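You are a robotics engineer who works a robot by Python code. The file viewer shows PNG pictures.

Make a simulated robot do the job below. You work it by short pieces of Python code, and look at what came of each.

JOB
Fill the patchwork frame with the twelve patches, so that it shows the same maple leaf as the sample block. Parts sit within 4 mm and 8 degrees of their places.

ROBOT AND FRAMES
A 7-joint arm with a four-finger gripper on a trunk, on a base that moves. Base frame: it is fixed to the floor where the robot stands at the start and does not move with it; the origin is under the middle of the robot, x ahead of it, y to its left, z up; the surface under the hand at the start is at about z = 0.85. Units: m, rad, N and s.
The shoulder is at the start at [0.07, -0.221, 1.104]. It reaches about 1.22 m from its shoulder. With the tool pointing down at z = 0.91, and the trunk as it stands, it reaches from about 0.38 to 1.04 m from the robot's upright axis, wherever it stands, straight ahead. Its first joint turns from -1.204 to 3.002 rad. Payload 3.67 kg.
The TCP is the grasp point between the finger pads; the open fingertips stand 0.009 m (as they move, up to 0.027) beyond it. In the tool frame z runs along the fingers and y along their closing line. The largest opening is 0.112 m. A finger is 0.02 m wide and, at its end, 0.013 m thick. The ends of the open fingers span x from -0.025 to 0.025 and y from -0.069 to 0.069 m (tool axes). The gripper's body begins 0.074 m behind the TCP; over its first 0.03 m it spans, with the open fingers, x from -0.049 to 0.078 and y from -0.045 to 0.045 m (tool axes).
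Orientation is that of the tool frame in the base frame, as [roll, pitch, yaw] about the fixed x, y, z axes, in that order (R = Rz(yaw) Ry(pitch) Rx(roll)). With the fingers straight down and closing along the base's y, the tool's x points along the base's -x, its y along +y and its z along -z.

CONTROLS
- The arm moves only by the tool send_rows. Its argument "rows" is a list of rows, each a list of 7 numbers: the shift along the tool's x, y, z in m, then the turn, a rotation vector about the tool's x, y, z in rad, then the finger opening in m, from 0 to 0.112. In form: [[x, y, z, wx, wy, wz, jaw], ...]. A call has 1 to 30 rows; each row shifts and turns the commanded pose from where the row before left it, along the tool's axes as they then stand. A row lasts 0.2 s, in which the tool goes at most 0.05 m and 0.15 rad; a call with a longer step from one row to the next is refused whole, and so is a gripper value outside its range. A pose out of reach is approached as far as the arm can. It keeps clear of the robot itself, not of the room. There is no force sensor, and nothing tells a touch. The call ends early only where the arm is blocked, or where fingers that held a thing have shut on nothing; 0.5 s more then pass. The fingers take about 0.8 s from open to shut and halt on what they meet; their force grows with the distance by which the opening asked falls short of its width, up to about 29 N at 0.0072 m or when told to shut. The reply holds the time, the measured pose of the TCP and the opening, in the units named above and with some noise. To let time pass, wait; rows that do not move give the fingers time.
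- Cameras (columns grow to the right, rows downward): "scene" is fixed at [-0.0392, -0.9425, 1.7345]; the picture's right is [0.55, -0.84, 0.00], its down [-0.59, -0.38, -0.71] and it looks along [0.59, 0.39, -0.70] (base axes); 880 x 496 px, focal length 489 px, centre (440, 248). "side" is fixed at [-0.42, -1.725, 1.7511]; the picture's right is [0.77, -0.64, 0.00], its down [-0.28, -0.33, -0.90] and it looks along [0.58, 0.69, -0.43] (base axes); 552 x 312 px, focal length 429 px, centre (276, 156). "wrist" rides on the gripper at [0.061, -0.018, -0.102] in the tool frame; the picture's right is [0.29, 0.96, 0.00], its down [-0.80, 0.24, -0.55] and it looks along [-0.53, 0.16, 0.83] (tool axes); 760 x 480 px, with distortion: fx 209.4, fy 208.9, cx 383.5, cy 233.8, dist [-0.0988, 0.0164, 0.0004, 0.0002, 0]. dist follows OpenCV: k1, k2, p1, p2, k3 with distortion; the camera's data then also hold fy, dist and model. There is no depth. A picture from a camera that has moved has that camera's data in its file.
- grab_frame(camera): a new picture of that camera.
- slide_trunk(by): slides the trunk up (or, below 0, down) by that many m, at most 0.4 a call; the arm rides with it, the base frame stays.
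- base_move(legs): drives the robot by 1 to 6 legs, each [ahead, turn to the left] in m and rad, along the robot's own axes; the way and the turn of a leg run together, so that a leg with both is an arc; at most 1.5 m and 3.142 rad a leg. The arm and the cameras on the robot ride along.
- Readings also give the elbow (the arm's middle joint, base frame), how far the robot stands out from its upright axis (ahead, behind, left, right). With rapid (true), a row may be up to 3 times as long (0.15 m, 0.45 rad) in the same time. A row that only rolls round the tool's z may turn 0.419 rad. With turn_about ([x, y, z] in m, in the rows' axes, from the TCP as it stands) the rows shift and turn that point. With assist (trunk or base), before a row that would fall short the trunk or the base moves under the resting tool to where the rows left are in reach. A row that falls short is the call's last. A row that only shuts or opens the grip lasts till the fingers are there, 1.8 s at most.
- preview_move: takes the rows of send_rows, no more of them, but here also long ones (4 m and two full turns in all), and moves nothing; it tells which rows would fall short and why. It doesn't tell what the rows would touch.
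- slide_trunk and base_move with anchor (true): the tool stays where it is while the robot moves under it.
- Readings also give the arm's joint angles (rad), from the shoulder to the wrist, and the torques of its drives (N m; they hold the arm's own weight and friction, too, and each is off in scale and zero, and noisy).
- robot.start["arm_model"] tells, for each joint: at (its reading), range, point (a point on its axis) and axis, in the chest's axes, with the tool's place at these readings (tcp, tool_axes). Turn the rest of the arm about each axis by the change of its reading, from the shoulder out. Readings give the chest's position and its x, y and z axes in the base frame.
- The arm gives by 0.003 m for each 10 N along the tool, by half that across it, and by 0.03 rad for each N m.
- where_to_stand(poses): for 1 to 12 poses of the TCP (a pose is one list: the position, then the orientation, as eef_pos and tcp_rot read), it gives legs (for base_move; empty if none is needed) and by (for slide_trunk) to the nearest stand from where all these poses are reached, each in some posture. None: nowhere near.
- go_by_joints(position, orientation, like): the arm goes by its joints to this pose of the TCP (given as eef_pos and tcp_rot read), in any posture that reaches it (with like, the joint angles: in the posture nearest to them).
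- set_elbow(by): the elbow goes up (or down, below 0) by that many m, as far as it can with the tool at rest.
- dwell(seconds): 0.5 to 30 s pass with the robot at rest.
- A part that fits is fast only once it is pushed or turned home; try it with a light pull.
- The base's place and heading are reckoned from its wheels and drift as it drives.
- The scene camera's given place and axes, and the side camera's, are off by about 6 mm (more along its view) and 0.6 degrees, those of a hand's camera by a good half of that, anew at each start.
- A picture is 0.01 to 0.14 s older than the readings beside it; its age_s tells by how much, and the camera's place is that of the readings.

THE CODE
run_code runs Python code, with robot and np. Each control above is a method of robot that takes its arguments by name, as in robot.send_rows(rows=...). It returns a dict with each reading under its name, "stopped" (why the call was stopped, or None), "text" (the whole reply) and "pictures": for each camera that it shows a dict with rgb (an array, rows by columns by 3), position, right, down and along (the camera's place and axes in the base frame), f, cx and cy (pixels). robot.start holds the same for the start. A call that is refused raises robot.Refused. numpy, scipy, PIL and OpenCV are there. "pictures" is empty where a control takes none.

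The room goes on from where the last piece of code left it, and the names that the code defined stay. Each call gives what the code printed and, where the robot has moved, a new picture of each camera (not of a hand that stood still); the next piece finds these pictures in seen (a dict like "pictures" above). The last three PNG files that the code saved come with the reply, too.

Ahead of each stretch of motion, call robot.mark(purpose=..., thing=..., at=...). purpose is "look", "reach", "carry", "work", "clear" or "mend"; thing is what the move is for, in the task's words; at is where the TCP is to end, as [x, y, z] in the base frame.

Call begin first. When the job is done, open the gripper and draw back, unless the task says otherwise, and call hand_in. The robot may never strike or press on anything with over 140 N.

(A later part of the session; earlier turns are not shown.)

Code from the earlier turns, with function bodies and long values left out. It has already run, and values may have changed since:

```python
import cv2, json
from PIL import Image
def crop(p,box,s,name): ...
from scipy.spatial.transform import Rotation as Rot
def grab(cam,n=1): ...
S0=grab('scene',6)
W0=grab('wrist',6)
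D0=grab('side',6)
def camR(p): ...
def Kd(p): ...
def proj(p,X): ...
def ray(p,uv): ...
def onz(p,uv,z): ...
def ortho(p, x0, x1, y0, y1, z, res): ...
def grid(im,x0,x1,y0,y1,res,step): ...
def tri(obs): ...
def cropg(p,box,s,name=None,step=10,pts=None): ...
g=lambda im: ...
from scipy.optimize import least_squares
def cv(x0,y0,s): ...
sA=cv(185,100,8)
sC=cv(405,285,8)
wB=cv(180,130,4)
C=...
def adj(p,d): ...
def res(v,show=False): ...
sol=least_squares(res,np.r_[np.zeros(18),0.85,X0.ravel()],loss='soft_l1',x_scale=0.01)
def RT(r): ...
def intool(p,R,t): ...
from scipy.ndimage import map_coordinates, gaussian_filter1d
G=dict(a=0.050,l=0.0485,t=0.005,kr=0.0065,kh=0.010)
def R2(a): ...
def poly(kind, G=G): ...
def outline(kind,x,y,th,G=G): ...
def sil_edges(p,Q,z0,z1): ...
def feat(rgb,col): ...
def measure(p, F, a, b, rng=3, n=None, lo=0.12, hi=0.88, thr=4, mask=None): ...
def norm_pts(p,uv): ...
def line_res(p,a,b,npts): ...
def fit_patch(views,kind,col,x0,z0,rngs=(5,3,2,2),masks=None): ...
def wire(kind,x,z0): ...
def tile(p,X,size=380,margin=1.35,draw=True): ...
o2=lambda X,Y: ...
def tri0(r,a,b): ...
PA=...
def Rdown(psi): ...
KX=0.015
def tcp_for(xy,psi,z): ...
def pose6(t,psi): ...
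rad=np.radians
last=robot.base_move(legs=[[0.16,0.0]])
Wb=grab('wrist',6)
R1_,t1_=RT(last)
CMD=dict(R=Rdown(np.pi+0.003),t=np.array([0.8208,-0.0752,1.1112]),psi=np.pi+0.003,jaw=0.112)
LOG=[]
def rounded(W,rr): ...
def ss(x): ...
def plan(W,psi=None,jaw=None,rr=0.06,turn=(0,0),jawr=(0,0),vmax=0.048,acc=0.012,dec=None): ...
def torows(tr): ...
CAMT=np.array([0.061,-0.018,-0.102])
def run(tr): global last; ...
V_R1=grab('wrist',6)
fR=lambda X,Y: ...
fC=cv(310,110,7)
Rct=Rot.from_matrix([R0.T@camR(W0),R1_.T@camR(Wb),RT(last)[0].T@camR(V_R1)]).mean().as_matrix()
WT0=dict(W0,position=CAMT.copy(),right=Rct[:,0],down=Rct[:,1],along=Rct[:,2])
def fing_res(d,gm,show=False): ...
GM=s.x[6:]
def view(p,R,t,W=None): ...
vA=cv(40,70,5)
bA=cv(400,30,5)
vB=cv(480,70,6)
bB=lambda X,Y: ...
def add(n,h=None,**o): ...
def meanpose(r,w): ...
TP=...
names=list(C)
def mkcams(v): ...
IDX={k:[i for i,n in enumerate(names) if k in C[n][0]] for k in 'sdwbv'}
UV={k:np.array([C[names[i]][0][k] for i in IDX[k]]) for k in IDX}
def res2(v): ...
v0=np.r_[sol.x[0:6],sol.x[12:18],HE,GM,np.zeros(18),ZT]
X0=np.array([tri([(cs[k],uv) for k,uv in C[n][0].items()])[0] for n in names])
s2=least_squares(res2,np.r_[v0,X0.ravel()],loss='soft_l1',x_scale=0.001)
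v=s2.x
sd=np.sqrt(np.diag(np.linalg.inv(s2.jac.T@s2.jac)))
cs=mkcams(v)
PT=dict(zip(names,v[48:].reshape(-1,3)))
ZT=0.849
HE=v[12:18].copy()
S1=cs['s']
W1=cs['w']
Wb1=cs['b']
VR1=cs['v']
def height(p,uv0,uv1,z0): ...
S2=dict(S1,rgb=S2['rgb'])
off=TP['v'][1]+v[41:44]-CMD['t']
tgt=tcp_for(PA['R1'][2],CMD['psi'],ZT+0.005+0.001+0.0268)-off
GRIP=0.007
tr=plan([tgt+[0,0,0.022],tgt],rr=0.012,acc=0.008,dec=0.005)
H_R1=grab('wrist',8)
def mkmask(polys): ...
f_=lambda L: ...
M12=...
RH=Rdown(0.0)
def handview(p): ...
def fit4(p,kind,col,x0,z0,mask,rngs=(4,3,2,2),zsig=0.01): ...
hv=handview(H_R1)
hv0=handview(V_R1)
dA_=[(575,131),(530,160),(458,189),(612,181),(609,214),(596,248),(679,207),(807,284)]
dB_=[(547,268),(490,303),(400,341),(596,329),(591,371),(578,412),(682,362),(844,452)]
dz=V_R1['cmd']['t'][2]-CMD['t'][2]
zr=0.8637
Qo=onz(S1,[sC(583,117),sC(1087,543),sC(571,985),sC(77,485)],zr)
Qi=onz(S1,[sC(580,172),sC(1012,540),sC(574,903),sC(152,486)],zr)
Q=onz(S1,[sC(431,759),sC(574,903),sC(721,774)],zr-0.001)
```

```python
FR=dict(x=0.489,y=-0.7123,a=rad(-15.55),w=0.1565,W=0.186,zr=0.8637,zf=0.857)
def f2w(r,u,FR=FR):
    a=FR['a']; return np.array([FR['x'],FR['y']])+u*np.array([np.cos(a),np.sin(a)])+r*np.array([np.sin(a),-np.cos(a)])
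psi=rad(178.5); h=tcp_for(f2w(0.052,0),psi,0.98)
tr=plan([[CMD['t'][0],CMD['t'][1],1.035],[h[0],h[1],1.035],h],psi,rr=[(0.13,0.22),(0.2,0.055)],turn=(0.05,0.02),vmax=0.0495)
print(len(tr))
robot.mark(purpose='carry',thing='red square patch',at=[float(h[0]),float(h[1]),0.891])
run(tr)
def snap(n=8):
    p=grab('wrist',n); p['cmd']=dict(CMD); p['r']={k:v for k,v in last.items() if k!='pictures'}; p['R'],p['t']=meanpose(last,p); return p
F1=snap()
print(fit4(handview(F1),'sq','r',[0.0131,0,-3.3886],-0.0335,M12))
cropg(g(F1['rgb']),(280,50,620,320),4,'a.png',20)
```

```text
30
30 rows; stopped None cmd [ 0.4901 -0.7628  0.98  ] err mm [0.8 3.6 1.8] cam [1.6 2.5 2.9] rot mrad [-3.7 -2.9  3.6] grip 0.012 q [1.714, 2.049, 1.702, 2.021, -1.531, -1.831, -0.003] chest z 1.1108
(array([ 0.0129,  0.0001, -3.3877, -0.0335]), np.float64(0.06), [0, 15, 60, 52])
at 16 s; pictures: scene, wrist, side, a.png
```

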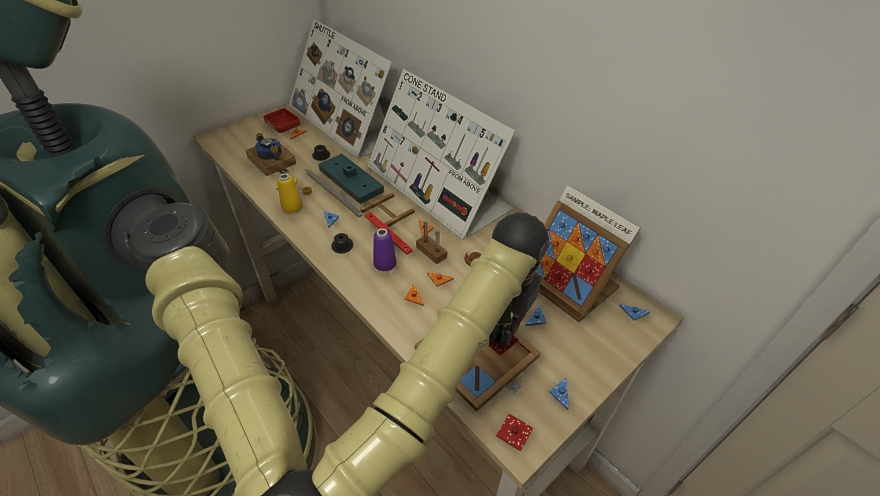

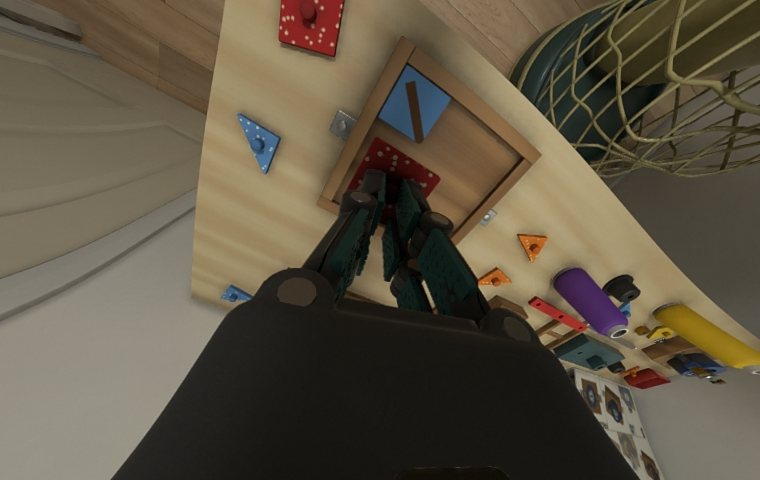

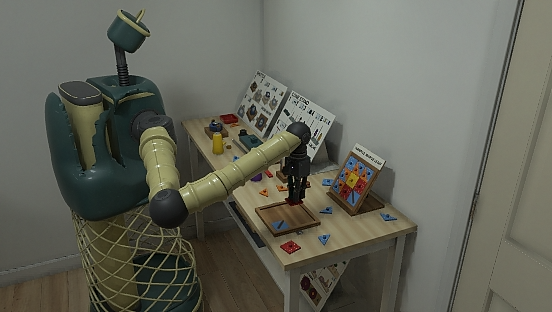

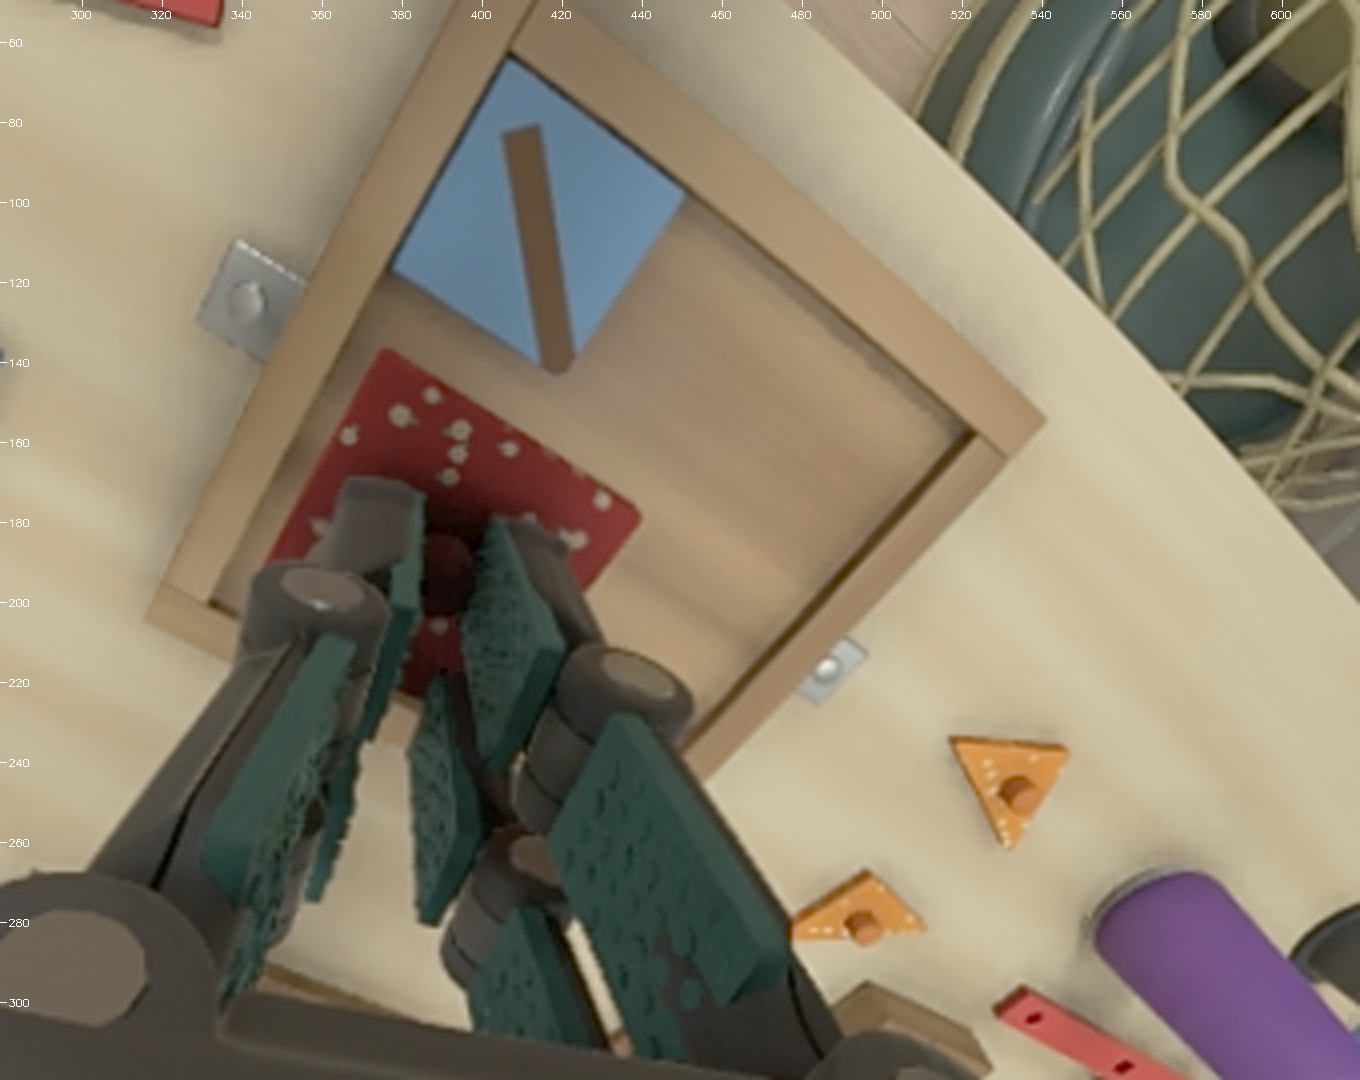

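```python
print(last['text'])
def fortho(p,z,res=0.00017,half=0.1,FR=FR,c=(0,0)):
    s=np.arange(-half,half,res)+res/2
    Rr,U=np.meshgrid(s+c[0],-s+c[1]); XY=f2w(Rr[...,None],U[...,None],FR)
    uv=proj(p,np.concatenate([XY,np.full(Rr.shape+(1,),z)],-1)).astype(np.float32)
    return cv2.remap(p['rgb'],uv[...,0],uv[...,1],cv2.INTER_CUBIC)
VF1=view(F1,F1['R'],F1['t'])
Image.fromarray(g(fortho(VF1,FR['zr'],0.0002,0.11))).save('a.png')
cropg(F1,(360,25,560,215),7,'b.png')
for n in('R2','B4','O4','O3'):
    k,c,x0=PA[n]; print(n,fit4(VF1,k,c,x0,ZT,M12,rngs=(6,4,2,2),zsig=1e-5),x0)
```

```text
time_s: 15.6
eef_pos: [0.4909, -0.7592, 0.9818]
tcp_rot: [-3.138, 0.003, 3.119]
grip_width: 0.012
joint angles: [1.714, 2.049, 1.702, 2.021, -1.531, -1.831, -0.003]
joint torques: [-2.43, -7.92, 20.99, -0.81, -0.22, -0.3, 0.39]
elbow: [0.0262, -0.7007, 1.0873]
joints allow a turn about the tool's z of: [2.967, -2.967]
trunk travel left (down, up): [-0.552, 0.288]
robot x, y, heading: [0.1635, 0.0001, 0.003]
stands out: [0.376, 0.28, 0.3, 0.813]
chest position: [0.1618, -0.0108, 1.1108]
chest axes: [[1.0, 0.0038, -0.0002], [-0.0038, 0.9999, 0.0098], [0.0002, -0.0098, 1.0]]
R2 (array([ 0.3785, -0.8558, -0.0139,  0.849 ]), np.float64(0.14), [60, 51, 0, 29]) [ 0.3786 -0.8566 -0.0109]
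B4 (array([ 0.4993, -0.8973,  2.0242,  0.849 ]), np.float64(0.13), [60, 60, 60]) [ 0.5006 -0.8971  2.027 ]
O4 (array([ 0.5398, -0.5174,  2.532 ,  0.849 ]), np.float64(0.36), [60, 60, 59]) [ 0.5398 -0.5155  2.5574]
O3 (array([ 0.6147, -0.5367, -2.803 ,  0.849 ]), np.float64(0.14), [32, 33, 60]) [ 0.616  -0.5358 -2.7954]
at 16 s; pictures: a.png, b.png
```

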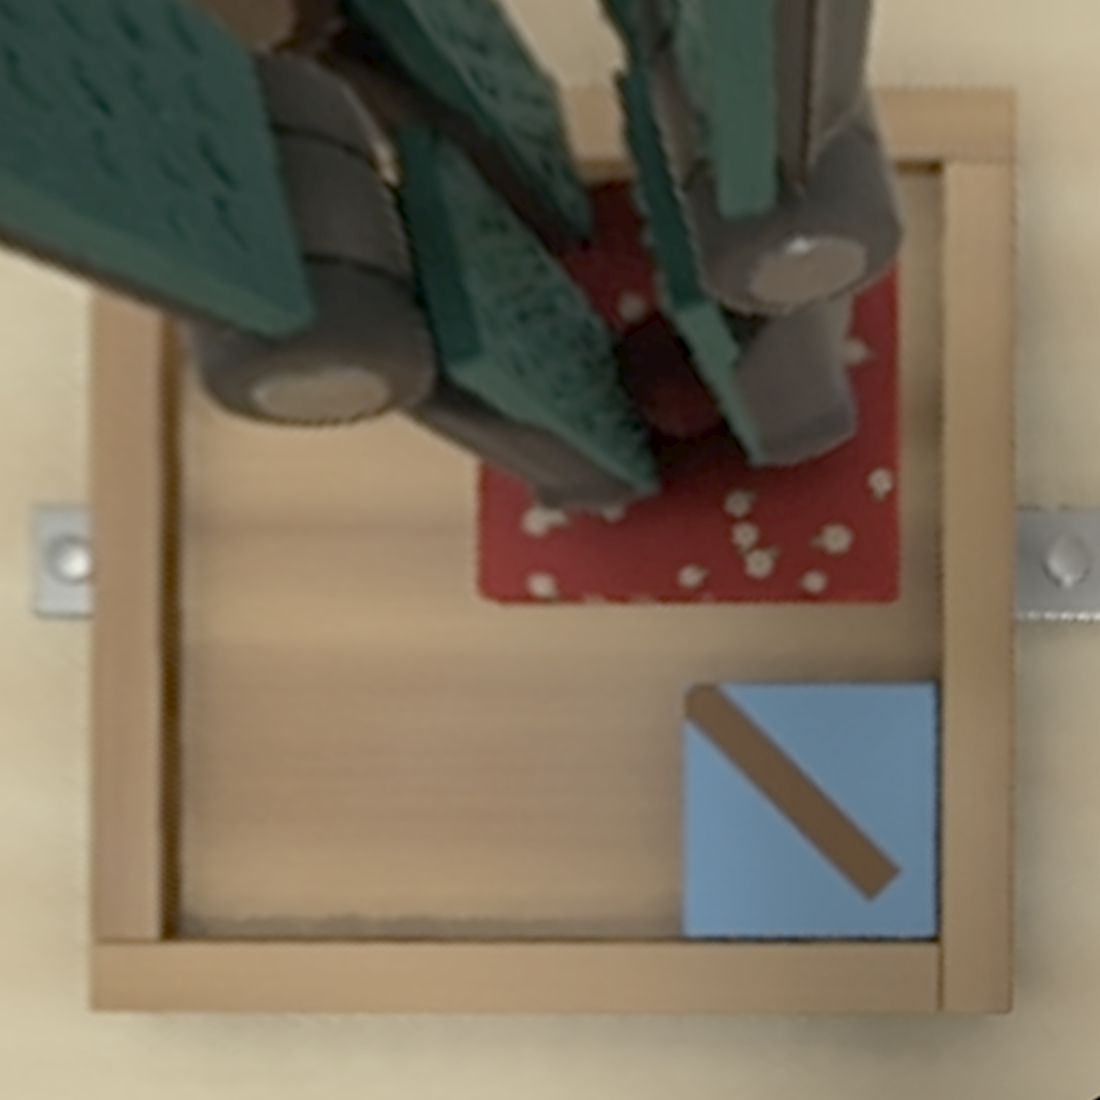

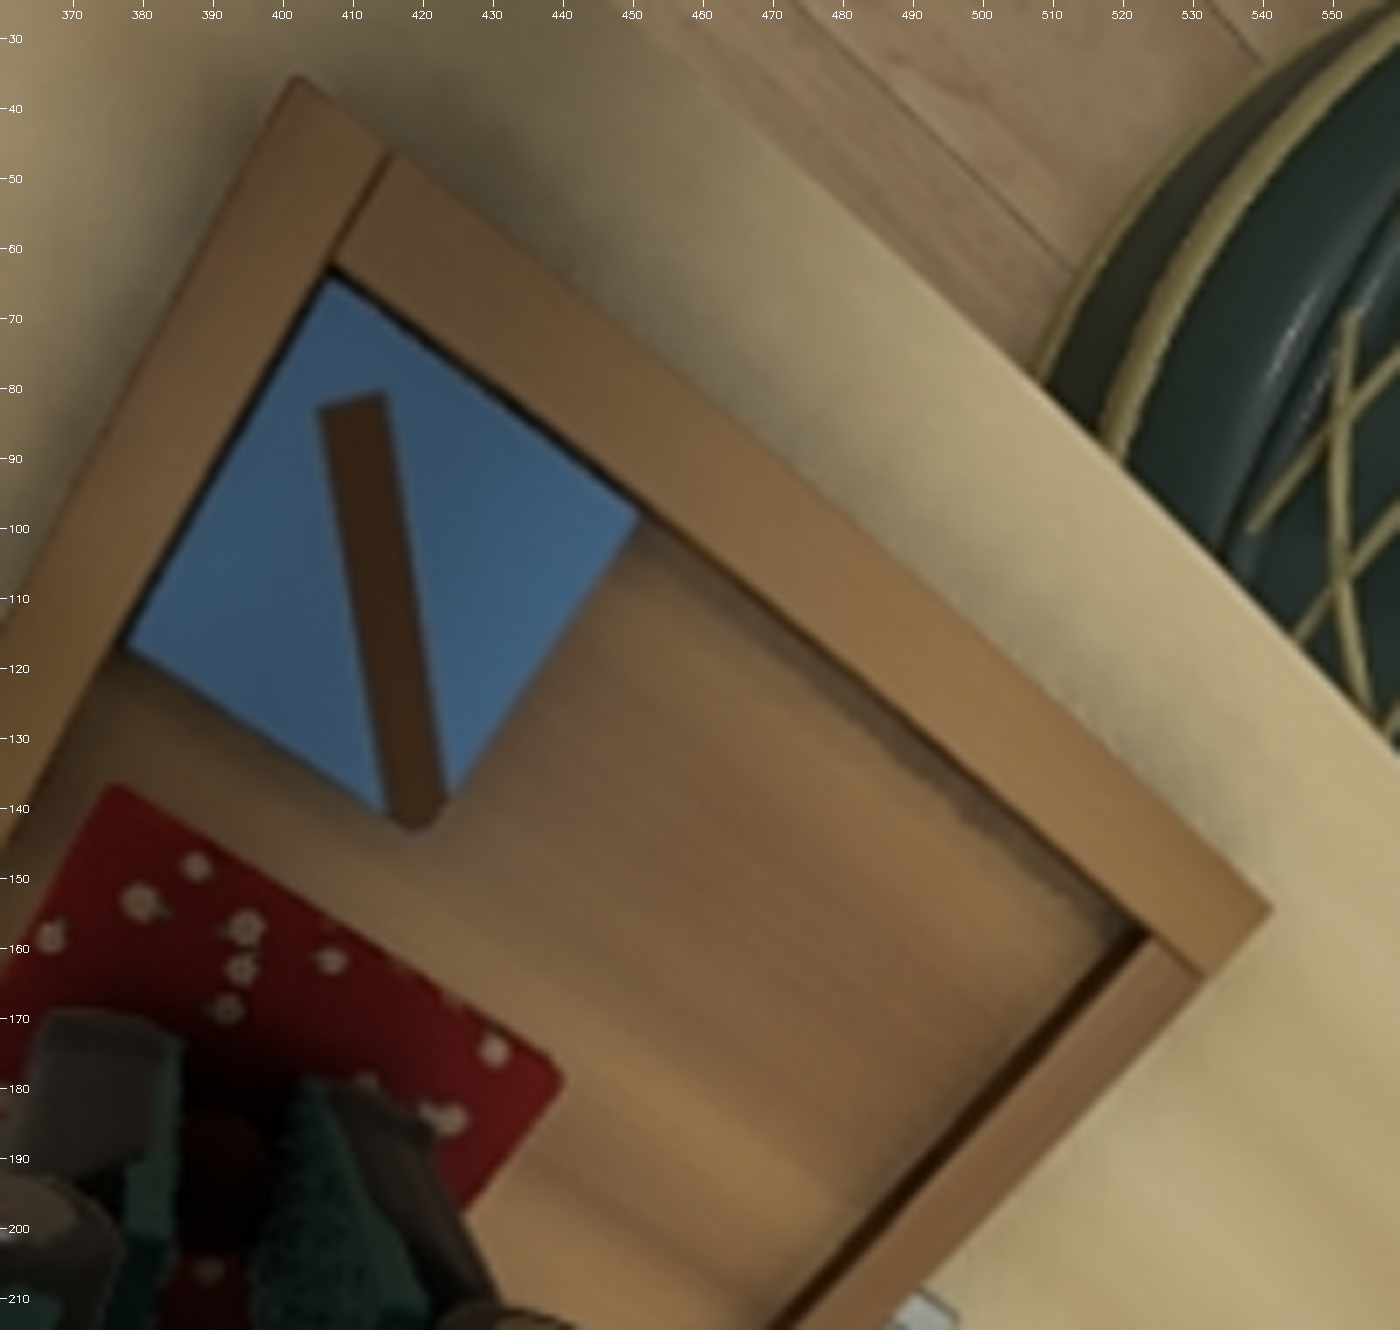

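```python
FR.update(w=0.156,W=0.184,zr=ZT+0.014,zf=ZT+0.008); CELL=0.052; G['l']=0.0492
def sqpts(h,c=(0,0)): return np.array([f2w(c[0]+r*h,c[1]+u*h) for r,u in((1,-1),(1,1),(-1,1),(-1,-1))])
def heldmask(p,kind,xh):
    m=M12.copy(); Q=outline(kind,*xh[:3]); hv=handview(p); pts=[]
    for z in (xh[3],xh[3]+G['t']):
        pts.append(proj(hv,np.concatenate([np.linspace(np.r_[Q[i],z],np.r_[Q[(i+1)%len(Q)],z],8) for i in range(len(Q))])))
    k=np.zeros_like(m); cv2.fillPoly(k,[cv2.convexHull(np.round(np.concatenate(pts)).astype(np.int32))],1)
    return m|cv2.dilate(k,cv2.getStructuringElement(cv2.MORPH_ELLIPSE,(9,9)))
def fit_frame(p,mask,rngs=(6,3,2,2),verbose=True,d0=None,freeW=False):
    f=p['rgb'].astype(float); Fr=0.91*f[...,0]-f[...,1]; Fb=f[...,2]-f[...,0]
    def mk(d): return Rot.from_rotvec(d[3:6]).as_matrix()@p['R'],p['t']+d[:3]
    def E(d,V):
        e=sil_edges(V,sqpts(FR['W']/2+d[6]),ZT,FR['zr'])
        Q=sqpts(G['a']/2+d[7],(CELL,-CELL)); z=FR['zf']+G['t']
        return e+[(np.r_[Q[i],z],np.r_[Q[(i+1)%4],z]) for i in range(4)]
    d=np.zeros(8) if d0 is None else np.array(d0,float)
    sig=np.array([.002,.002,.001,.002,.002,.005,.001 if freeW else 1e-5,.0002])
    for rng in rngs:
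        V=view(p,*mk(d)); M=[]
        for i,(a,b) in enumerate(E(d,V)):
            uv=measure(V,Fr if i<4 else Fb,a,b,rng,n=120 if i<4 else 40,lo=0.03 if i<4 else 0.2,hi=0.97 if i<4 else 0.8,thr=1.5 if i<4 else 5,mask=mask)
            if i<4 and a[2]<FR['zr']-1e-4: uv=uv[::6]
            M.append(norm_pts(V,uv))
        def fun(d):
            V=view(p,*mk(d))
            return np.r_[np.concatenate([line_res(V,a,b,m) for (a,b),m in zip(E(d,V),M)]),np.tile(0.1*d/sig,100)]
        s=least_squares(fun,d,loss='cauchy',f_scale=0.5,x_scale=0.001); d=s.x
    V=view(p,*mk(d))
    if verbose: print('frame fit d',np.round(d*1e3,2),[(len(m),round(float(np.median(line_res(V,a,b,m))),2),round(float(np.median(np.abs(line_res(V,a,b,m)))),2)) if len(m) else 0 for (a,b),m in zip(E(d,V),M)])
    return mk(d)+(V,)
def w2f(xy):
    a=FR['a']; d=np.asarray(xy)[...,:2]-[FR['x'],FR['y']]; return np.stack([d@[np.sin(a),-np.cos(a)],d@[np.cos(a),np.sin(a)]],-1)
def wrap(a,m=2*np.pi): return (a+m/2)%m-m/2
def held_world(R,t,xh):
    c=t+R@(RH.T@np.array([xh[0],xh[1],xh[3]])); e=R@(RH.T@np.array([np.cos(xh[2]),np.sin(xh[2]),0]))
    return c,np.arctan2(e[1],e[0])
xh=fit4(handview(F1),'sq','r',[0.0131,0,-3.3886],-0.0335,M12)[0]
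R,t,V=fit_frame(F1,heldmask(F1,'sq',xh),freeW=True)
R,t,V=fit_frame(F1,heldmask(F1,'sq',xh))
c,th=held_world(R,t,xh); print(w2f(c)*1e3,c[2]-FR['zf'],np.degrees(wrap(th-FR['a'],np.pi/2)))
goal=np.r_[f2w(CELL-0.0003,0.0),FR['zf']+0.010]
tgt=CMD['t']+goal-c; psi=CMD['psi']-wrap(th-FR['a'],np.pi/2); print(tgt,np.degrees(psi))
run(plan([tgt+[0,0,0.03],tgt],psi,rr=0.02,turn=(0,0.01),dec=0.006))
F2=snap()
xh,e,m=fit4(handview(F2),'sq','r',xh[:3],xh[3],M12,zsig=0.001); print(xh,e,m)
R,t,V=fit_frame(F2,heldmask(F2,'sq',xh))
c,th=held_world(R,t,xh); print(w2f(c)*1e3,c[2]-FR['zf'],np.degrees(wrap(th-FR['a'],np.pi/2)))
Image.fromarray(g(fortho(V,FR['zr'],0.0002,0.11))).save('a.png')
```

```text
frame fit d [ 0.34  0.13 -0.59  1.14  0.12  1.99  0.62  0.36] [(120, 0.02, 0.1), (15, 0.21, 0.21), (92, -0.04, 0.08), (120, 0.02, 0.09), (40, -0.01, 0.05), (40, 0.05, 0.06), (40, 0.06, 0.06), (40, 0.08, 0.14)]
frame fit d [ 0.4   0.41 -2.18  1.81 -1.33  1.45  0.    0.14] [(120, 0.12, 0.15), (14, 0.09, 0.13), (92, -0.12, 0.13), (120, 0.14, 0.16), (40, -0.28, 0.28), (40, 0.31, 0.31), (40, 0.35, 0.35), (40, -0.17, 0.17)]
[48.1318  2.9234] 0.08963374068871399 0.2400304843868836
[ 0.4863 -0.7654  0.9004] 178.2599695156131
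7 rows; stopped None cmd [ 0.4863 -0.7654  0.9004] err mm [1.7 1.  0.8] cam [ 1.8  0.7 -0.2] rot mrad [0.6 1.  0.8] grip 0.012 q [1.613, 2.082, 1.59, 2.03, -1.574, -1.632, -0.019] chest z 1.1103
[ 0.013   0.0001 -3.3889 -0.0335] 0.08 [0, 15, 60, 52]
frame fit d [ 1.22 -0.66 -1.84  1.31 -2.14  0.67  0.   -0.05] [(120, 0.13, 0.17), (16, -0.22, 0.22), (89, -0.11, 0.12), (120, 0.09, 0.16), (40, -0.06, 0.09), (40, 0.09, 0.09), (40, 0.49, 0.49), (40, -0.3, 0.3)]
[54.1198  1.8186] 0.008345868106369947 -0.3349041589095768
at 18 s; pictures: scene, wrist, side, a.png
```

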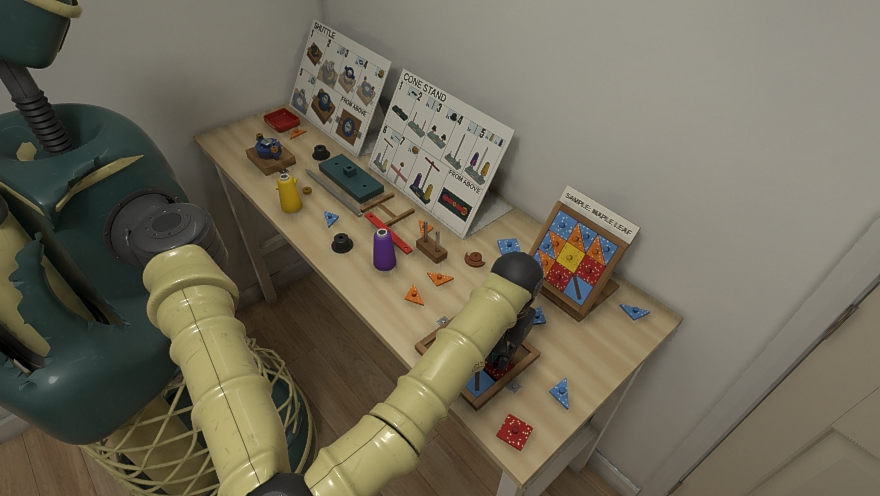

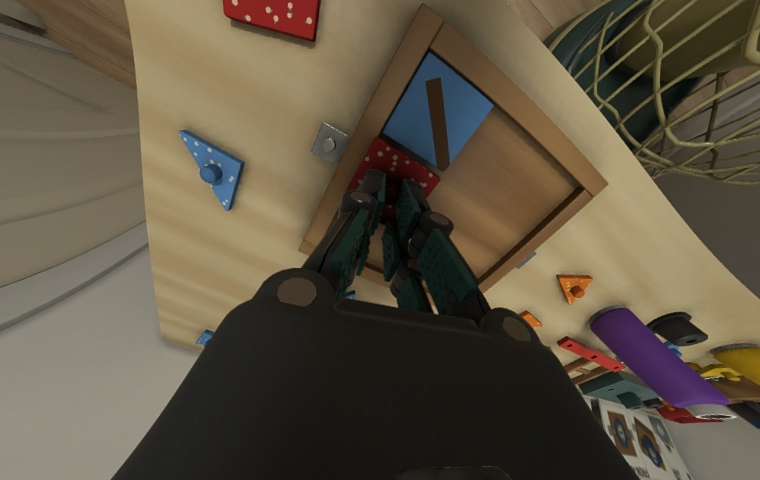

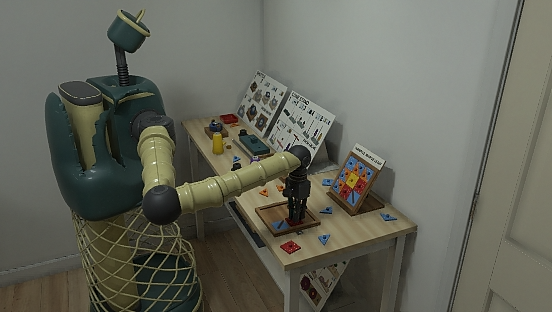

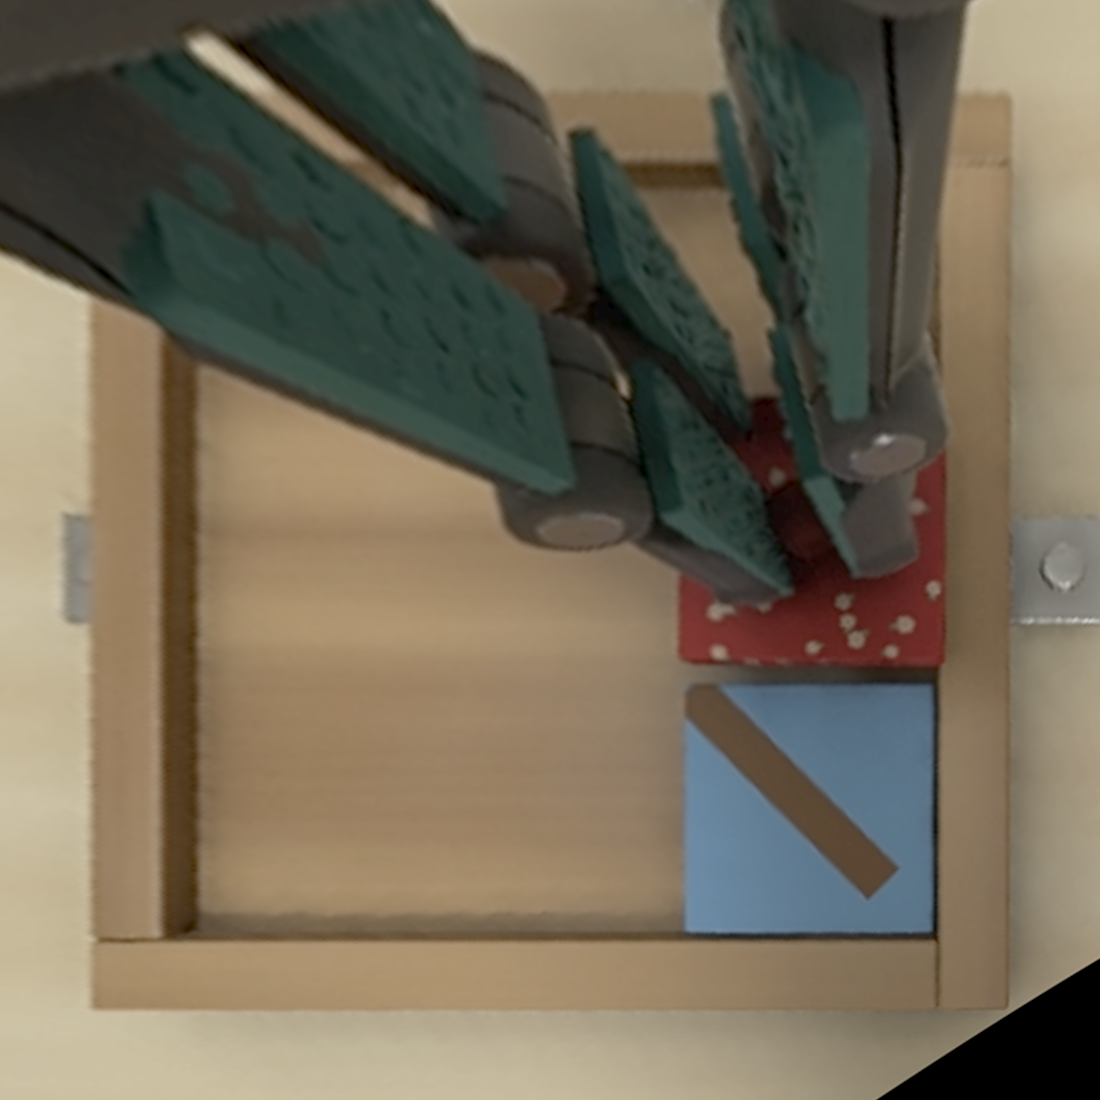

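```python
def prof(V,z,axis,rng,span,res=0.00005):
    s=np.arange(rng[0],rng[1],res); o=np.linspace(span[0],span[1],60)
    A,B=np.meshgrid(s,o); XY=f2w(A[...,None],B[...,None]) if axis=='r' else f2w(B[...,None],A[...,None])
    uv=proj(V,np.concatenate([XY,np.full(A.shape+(1,),z)],-1))
    return s,np.stack([map_coordinates(V['rgb'][...,k].astype(float),[uv[...,1],uv[...,0]],order=3).mean(0) for k in range(3)],-1)
def plot(items,name,w=500,h=260):
    ims=[]
    for ttl,(s,c) in items:
        im=np.full((h,w,3),255,np.uint8)
        X=lambda v:int((v-s[0])/(s[-1]-s[0])*(w-1))
        for m in range(int(np.ceil(s[0]*1e3)),int(s[-1]*1e3)+1):
            cv2.line(im,(X(m/1e3),0),(X(m/1e3),h),(215,215,215),1); cv2.putText(im,str(m),(X(m/1e3)-8,h-4),0,0.35,(0,0,0),1)
        for k,col in enumerate([(255,0,0),(0,160,0),(0,0,255)]):
            cv2.polylines(im,[np.array([[X(a),int(h-1-b*1.3)] for a,b in zip(s,c[:,k])],np.int32)],False,col,1,cv2.LINE_AA)
        cv2.putText(im,ttl,(5,14),0,0.5,(0,0,0),1); cv2.rectangle(im,(0,0),(w-1,h-1),(0,0,0)); ims.append(im)
    while len(ims)%3: ims.append(ims[0]*0)
    Image.fromarray(np.vstack([np.hstack(ims[i:i+3]) for i in range(0,len(ims),3)])).save(name)
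R,t,V=fit_frame(F2,heldmask(F2,'sq',xh),freeW=True)
z=FR['zr']
plot([(n,prof(V,z,ax,(c0/1e3-0.005,c0/1e3+0.005),sp)) for n,ax,c0,sp in [
('L out','r',-92,(-.065,-.04)),('L in','r',-78,(-.065,-.04)),('stem L','r',27,(-.065,-.04)),('R in','r',78,(-.065,-.04)),('R out','r',92,(-.065,-.04)),('L floor','r',-72,(-.065,-.04)),
('N out','u',-92,(.04,.065)),('N in','u',-78,(.04,.065)),('stem top','u',-27,(.04,.065)),('F in','u',76,(.022,.032)),('F out','u',92,(.01,.03)),('N in2','u',-78,(-.04,.0))]],'a.png')
```

```text
frame fit d [ 1.2  -0.96 -0.71 -0.72  0.46  1.53  0.53  0.19] [(120, 0.02, 0.14), (16, -0.0, 0.1), (89, 0.0, 0.06), (120, -0.02, 0.12), (40, 0.14, 0.14), (40, -0.11, 0.11), (40, 0.2, 0.2), (40, -0.13, 0.19)]
at 18 s; pictures: a.png
```

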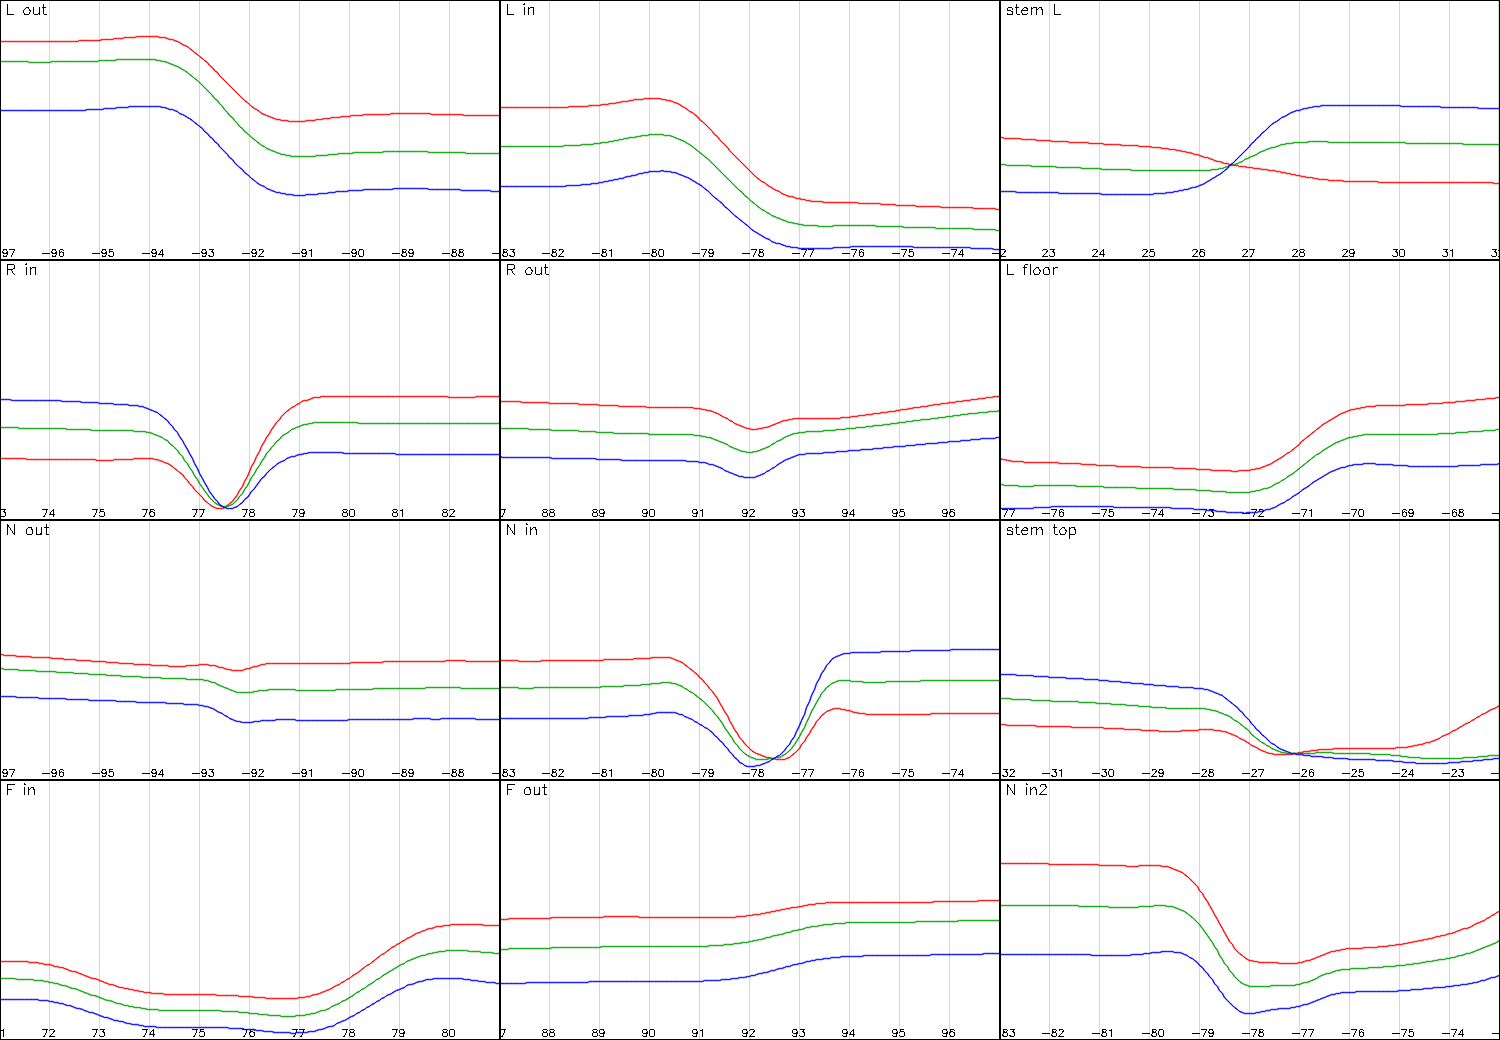

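```python
FR.update(w=0.157,W=0.185,zf=FR['zr']-0.007)
R,t,V=fit_frame(F2,heldmask(F2,'sq',xh))
c,th=held_world(R,t,xh); print(w2f(c)*1e3,c[2]-FR['zf'],np.degrees(wrap(th-FR['a'],np.pi/2)))
ts=[]
for n in('B4','O4'):
    k,col,x0=PA[n]; x,e,m=fit4(V,k,col,x0,ZT,M12,rngs=(6,4,2,2),zsig=1e-5); print(n,x,e,m)
    ts.append(np.hstack([tile(V,wire(k,x[:3],ZT),600,1.1,d) for d in(0,1)]))
Image.fromarray(g(np.vstack(ts))).save('a.png')
```

```text
frame fit d [ 1.22 -1.02 -0.83 -0.02  0.27  1.91  0.    0.31] [(120, 0.1, 0.14), (16, -0.04, 0.11), (89, -0.03, 0.07), (120, -0.02, 0.14), (40, -0.07, 0.08), (40, -0.1, 0.1), (40, 0.49, 0.49), (40, 0.06, 0.2)]
[54.5456  1.8508] 0.010393290824200707 -0.2637706070436171
B4 [ 0.4993 -0.896   2.0208  0.849 ] 0.26 [60, 54, 60]
O4 [ 0.5389 -0.5176  2.5384  0.849 ] 0.19 [60, 60, 46]
at 18 s; pictures: a.png
```

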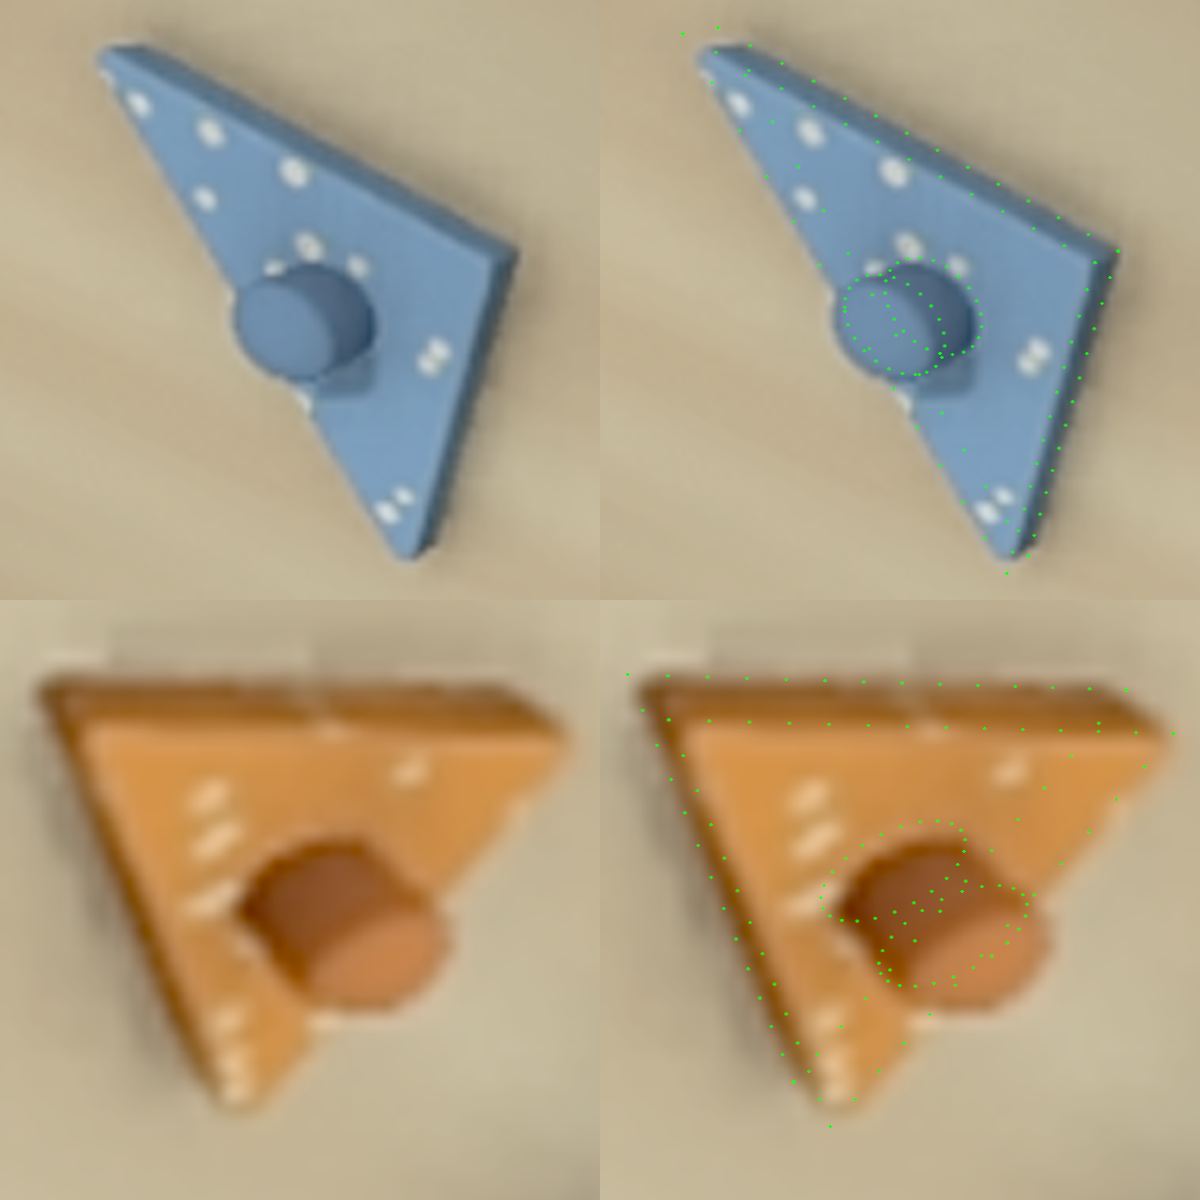

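```python
G.update(t=0.006,kh=0.008,l=0.0487,a=0.0505)
def status(p,kind,col,xh,goal,gth,show=True,zsig=0.001):
    xh,e,m=fit4(handview(p),kind,col,xh[:3],xh[3],M12,zsig=zsig,rngs=(2,1.5,1.5))
    R,t,V=fit_frame(p,heldmask(p,kind,xh))
    c,th=held_world(R,t,xh); per=np.pi/2 if kind=='sq' else 2*np.pi
    dth=wrap(th-gth,per)
    print('held',xh,e,m,'| off goal mm',np.round((w2f(c)-goal)*1e3,2),'over floor',round((c[2]-FR['zf'])*1e3,2),'deg',round(np.degrees(dth),2))
    if show: Image.fromarray(g(fortho(V,FR['zr']-0.001,0.0002,0.1))).save('a.png')
    return xh,c,dth
def lower(c,dth,goal,gap=0.0):
    d=np.r_[f2w(*goal),FR['zf']+gap]-c; t0_=CMD['t'].copy(); p0=CMD['psi']; H=-d[2]; free=max(H+gap-0.0075,0.0005)
    zs=[0.15*free,0.5*free,free,free+0.4*(H-free),free+0.8*(H-free),H]; fr=[0.65,1,1,1,1,1]
    run([(t0_+np.r_[d[:2]*f,-z],p0-dth*f,CMD['jaw']) for z,f in zip(zs,fr)])
xh[3]=-0.0345; goal=(CELL,0.0); gth=FR['a']
xh,c,dth=status(F2,'sq','r',xh,goal,gth)
lower(c,dth,goal)
F3=snap(); xh3,c,dth=status(F3,'sq','r',xh,goal,gth)
print(F2['r']['joint torques'],last['joint torques'])
```

```text
frame fit d [ 1.21 -0.94 -0.76 -0.65  0.34  1.5   0.    0.14] [(120, 0.03, 0.14), (16, -0.01, 0.1), (89, -0.0, 0.06), (120, -0.01, 0.13), (40, 0.12, 0.12), (40, -0.11, 0.11), (40, 0.21, 0.21), (40, -0.15, 0.2)]
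held [ 0.0128  0.0001 -3.3888 -0.0348] 0.09 [0, 15, 59, 53] | off goal mm [2.39 2.04] over floor 9.17 deg -0.29
6 rows; stopped None cmd [ 0.485  -0.7626  0.8912] err mm [2.1 2.2 0. ] cam [1.2 0.2 0.4] rot mrad [-0.4  2.   2.8] grip 0.012 q [1.609, 2.087, 1.566, 2.03, -1.581, -1.606, -0.031] chest z 1.1107
frame fit d [ 0.64  0.62 -0.73  0.45 -0.31  1.39  0.    0.16] [(120, 0.0, 0.15), (21, 0.0, 0.15), (85, -0.05, 0.09), (119, 0.06, 0.13), (40, 0.16, 0.16), 0, (40, 0.18, 0.18), (40, -0.27, 0.27)]
held [ 0.0123  0.0003 -3.3898 -0.0347] 0.07 [0, 14, 58, 51] | off goal mm [-1.44 -0.67] over floor -0.1 deg 0.11
[-2.2, -2.51, 21.68, -0.25, -0.21, -0.44, 0.37] [-3.75, -1.65, 18.54, -0.63, -0.14, -0.59, 0.29]
at 20 s; pictures: scene, wrist, side, a.png
```

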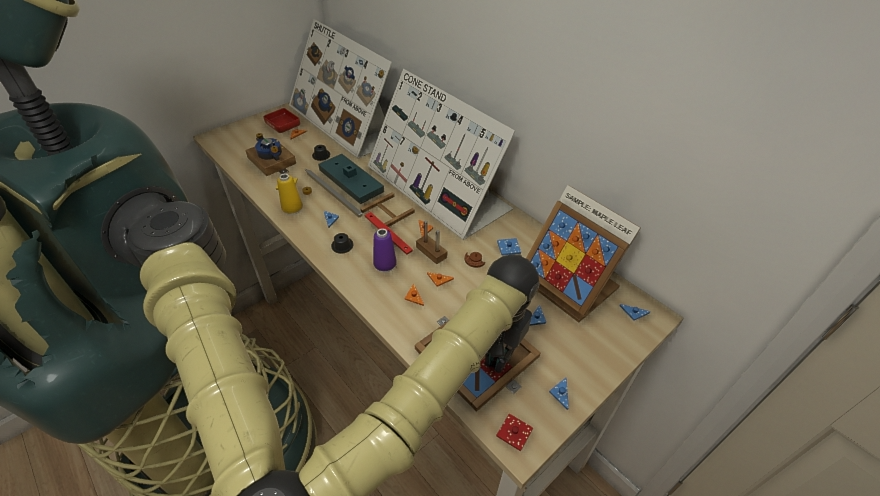

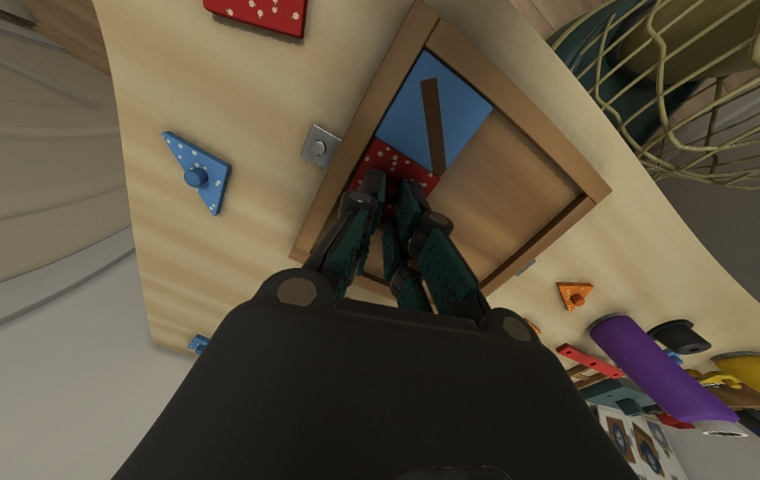

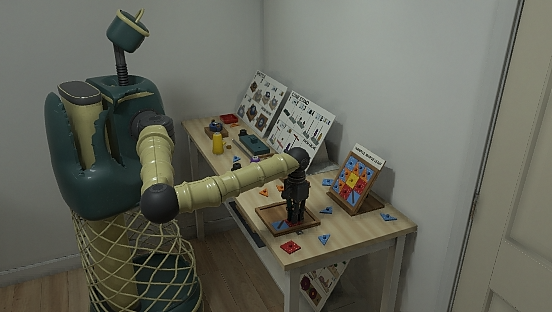

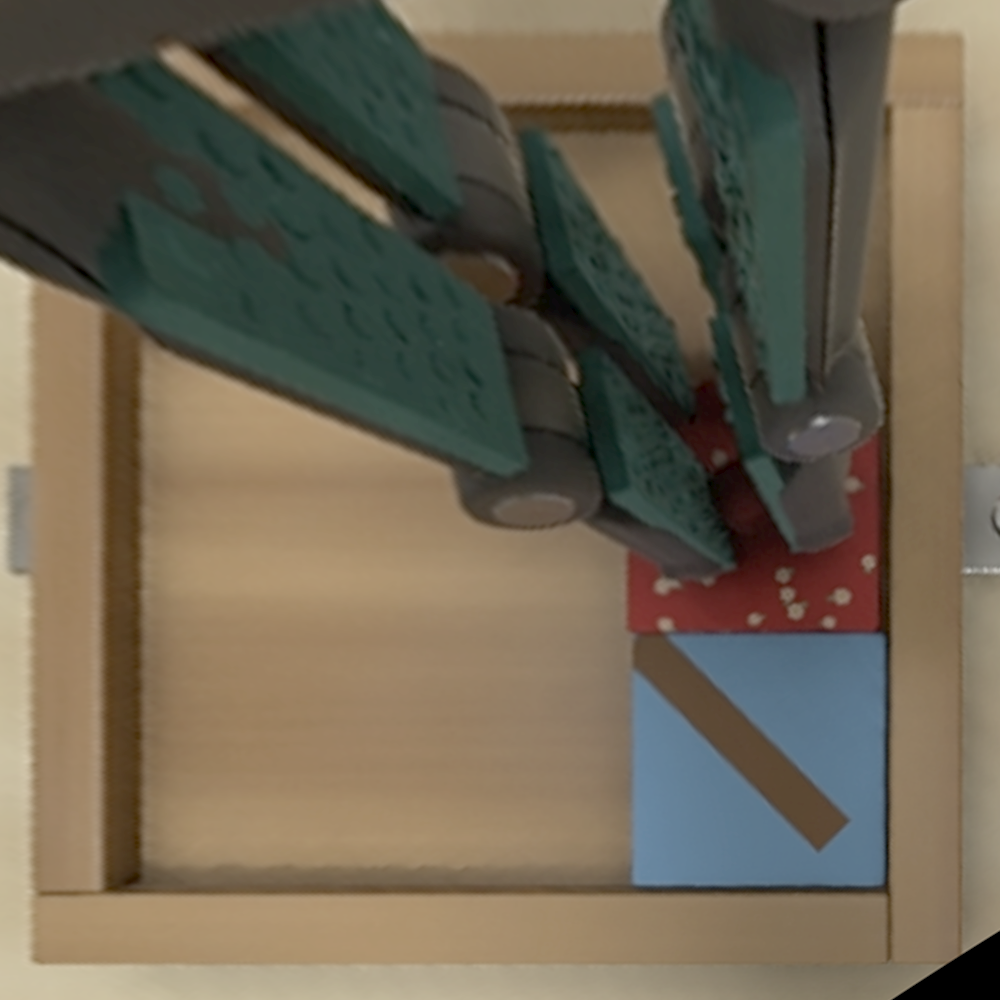

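```python
F4=snap(); status(F4,'sq','r',xh,goal,gth,show=False)
print(F3['position'],F4['position'],F4['age_s'])
for p in (F1,F2,F3,F4):
    R,t,V=fit_frame(p,heldmask(p,'sq',xh),verbose=False)
    print(np.round((t-p['cmd']['t'])*1e3,2),np.round(Rot.from_matrix(R@p['cmd']['R'].T).as_rotvec()*1e3,1),p['r']['time_s'],p['r']['chest position'],p['r']['chest axes'][2])
AM=robot.start['arm_model']
def fk(q):
    T=np.eye(4)
    for a,b,pt,ax in zip(q,AM['at'],AM['point'],AM['axis']):
        ax=np.array(ax)/np.linalg.norm(ax); Rr=Rot.from_rotvec(ax*(a-b)).as_matrix(); M=np.eye(4); M[:3,:3]=Rr; M[:3,3]=np.array(pt)-Rr@pt; T=T@M
    return T[:3,:3]@np.array(AM['tcp'])+T[:3,3]
for L in LOG:
    r=L['r']; A=np.array(r['chest axes']).T
    print(np.round((A@fk(r['joint angles'])+r['chest position']-L['cmd']['t'])*1e3,1),r['chest position'])
```

```text
frame fit d [ 0.63  0.62 -0.72  0.37 -0.6   1.43  0.    0.16] [(120, -0.03, 0.15), (21, -0.03, 0.11), (85, -0.04, 0.09), (119, 0.06, 0.1), (40, 0.21, 0.21), 0, (40, 0.15, 0.15), (40, -0.27, 0.27)]
held [ 0.0123  0.0003 -3.3894 -0.0348] 0.07 [0, 14, 58, 51] | off goal mm [-1.45 -0.66] over floor -0.12 deg 0.14
[ 0.4247 -0.7788  0.9936] [ 0.4247 -0.7788  0.9936] 0.04
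[1.63 3.06 1.47] [-3.8 -2.   5.5] 15.6 [0.1618, -0.0108, 1.1108] [0.0002, -0.0098, 1.0]
[ 2.92 -0.08 -0.47] [-0.4  1.6  1.2] 17.7 [0.1611, -0.0108, 1.1103] [0.0, -0.0106, 0.9999]
[ 2.22  1.84 -0.58] [-1.3  0.9  4.2] 19.7 [0.1618, -0.0056, 1.1107] [0.0, -0.0053, 1.0]
[ 2.21  1.83 -0.57] [-1.4  0.7  4.2] 19.7 [0.1618, -0.0056, 1.1107] [0.0, -0.0053, 1.0]
[ 3.6 -0.4  1.2] [0.1623, -0.0001, 1.1056]
[0.9 1.7 1.1] [0.1624, 0.0011, 1.1041]
[0.9 3.7 3.1] [0.1618, -0.0108, 1.1108]
[1.1 1.9 0.6] [0.1611, -0.0108, 1.1103]
[1.2 2.6 1.5] [0.1618, -0.0056, 1.1107]
at 20 s; pictures: none, as the robot has not moved
```

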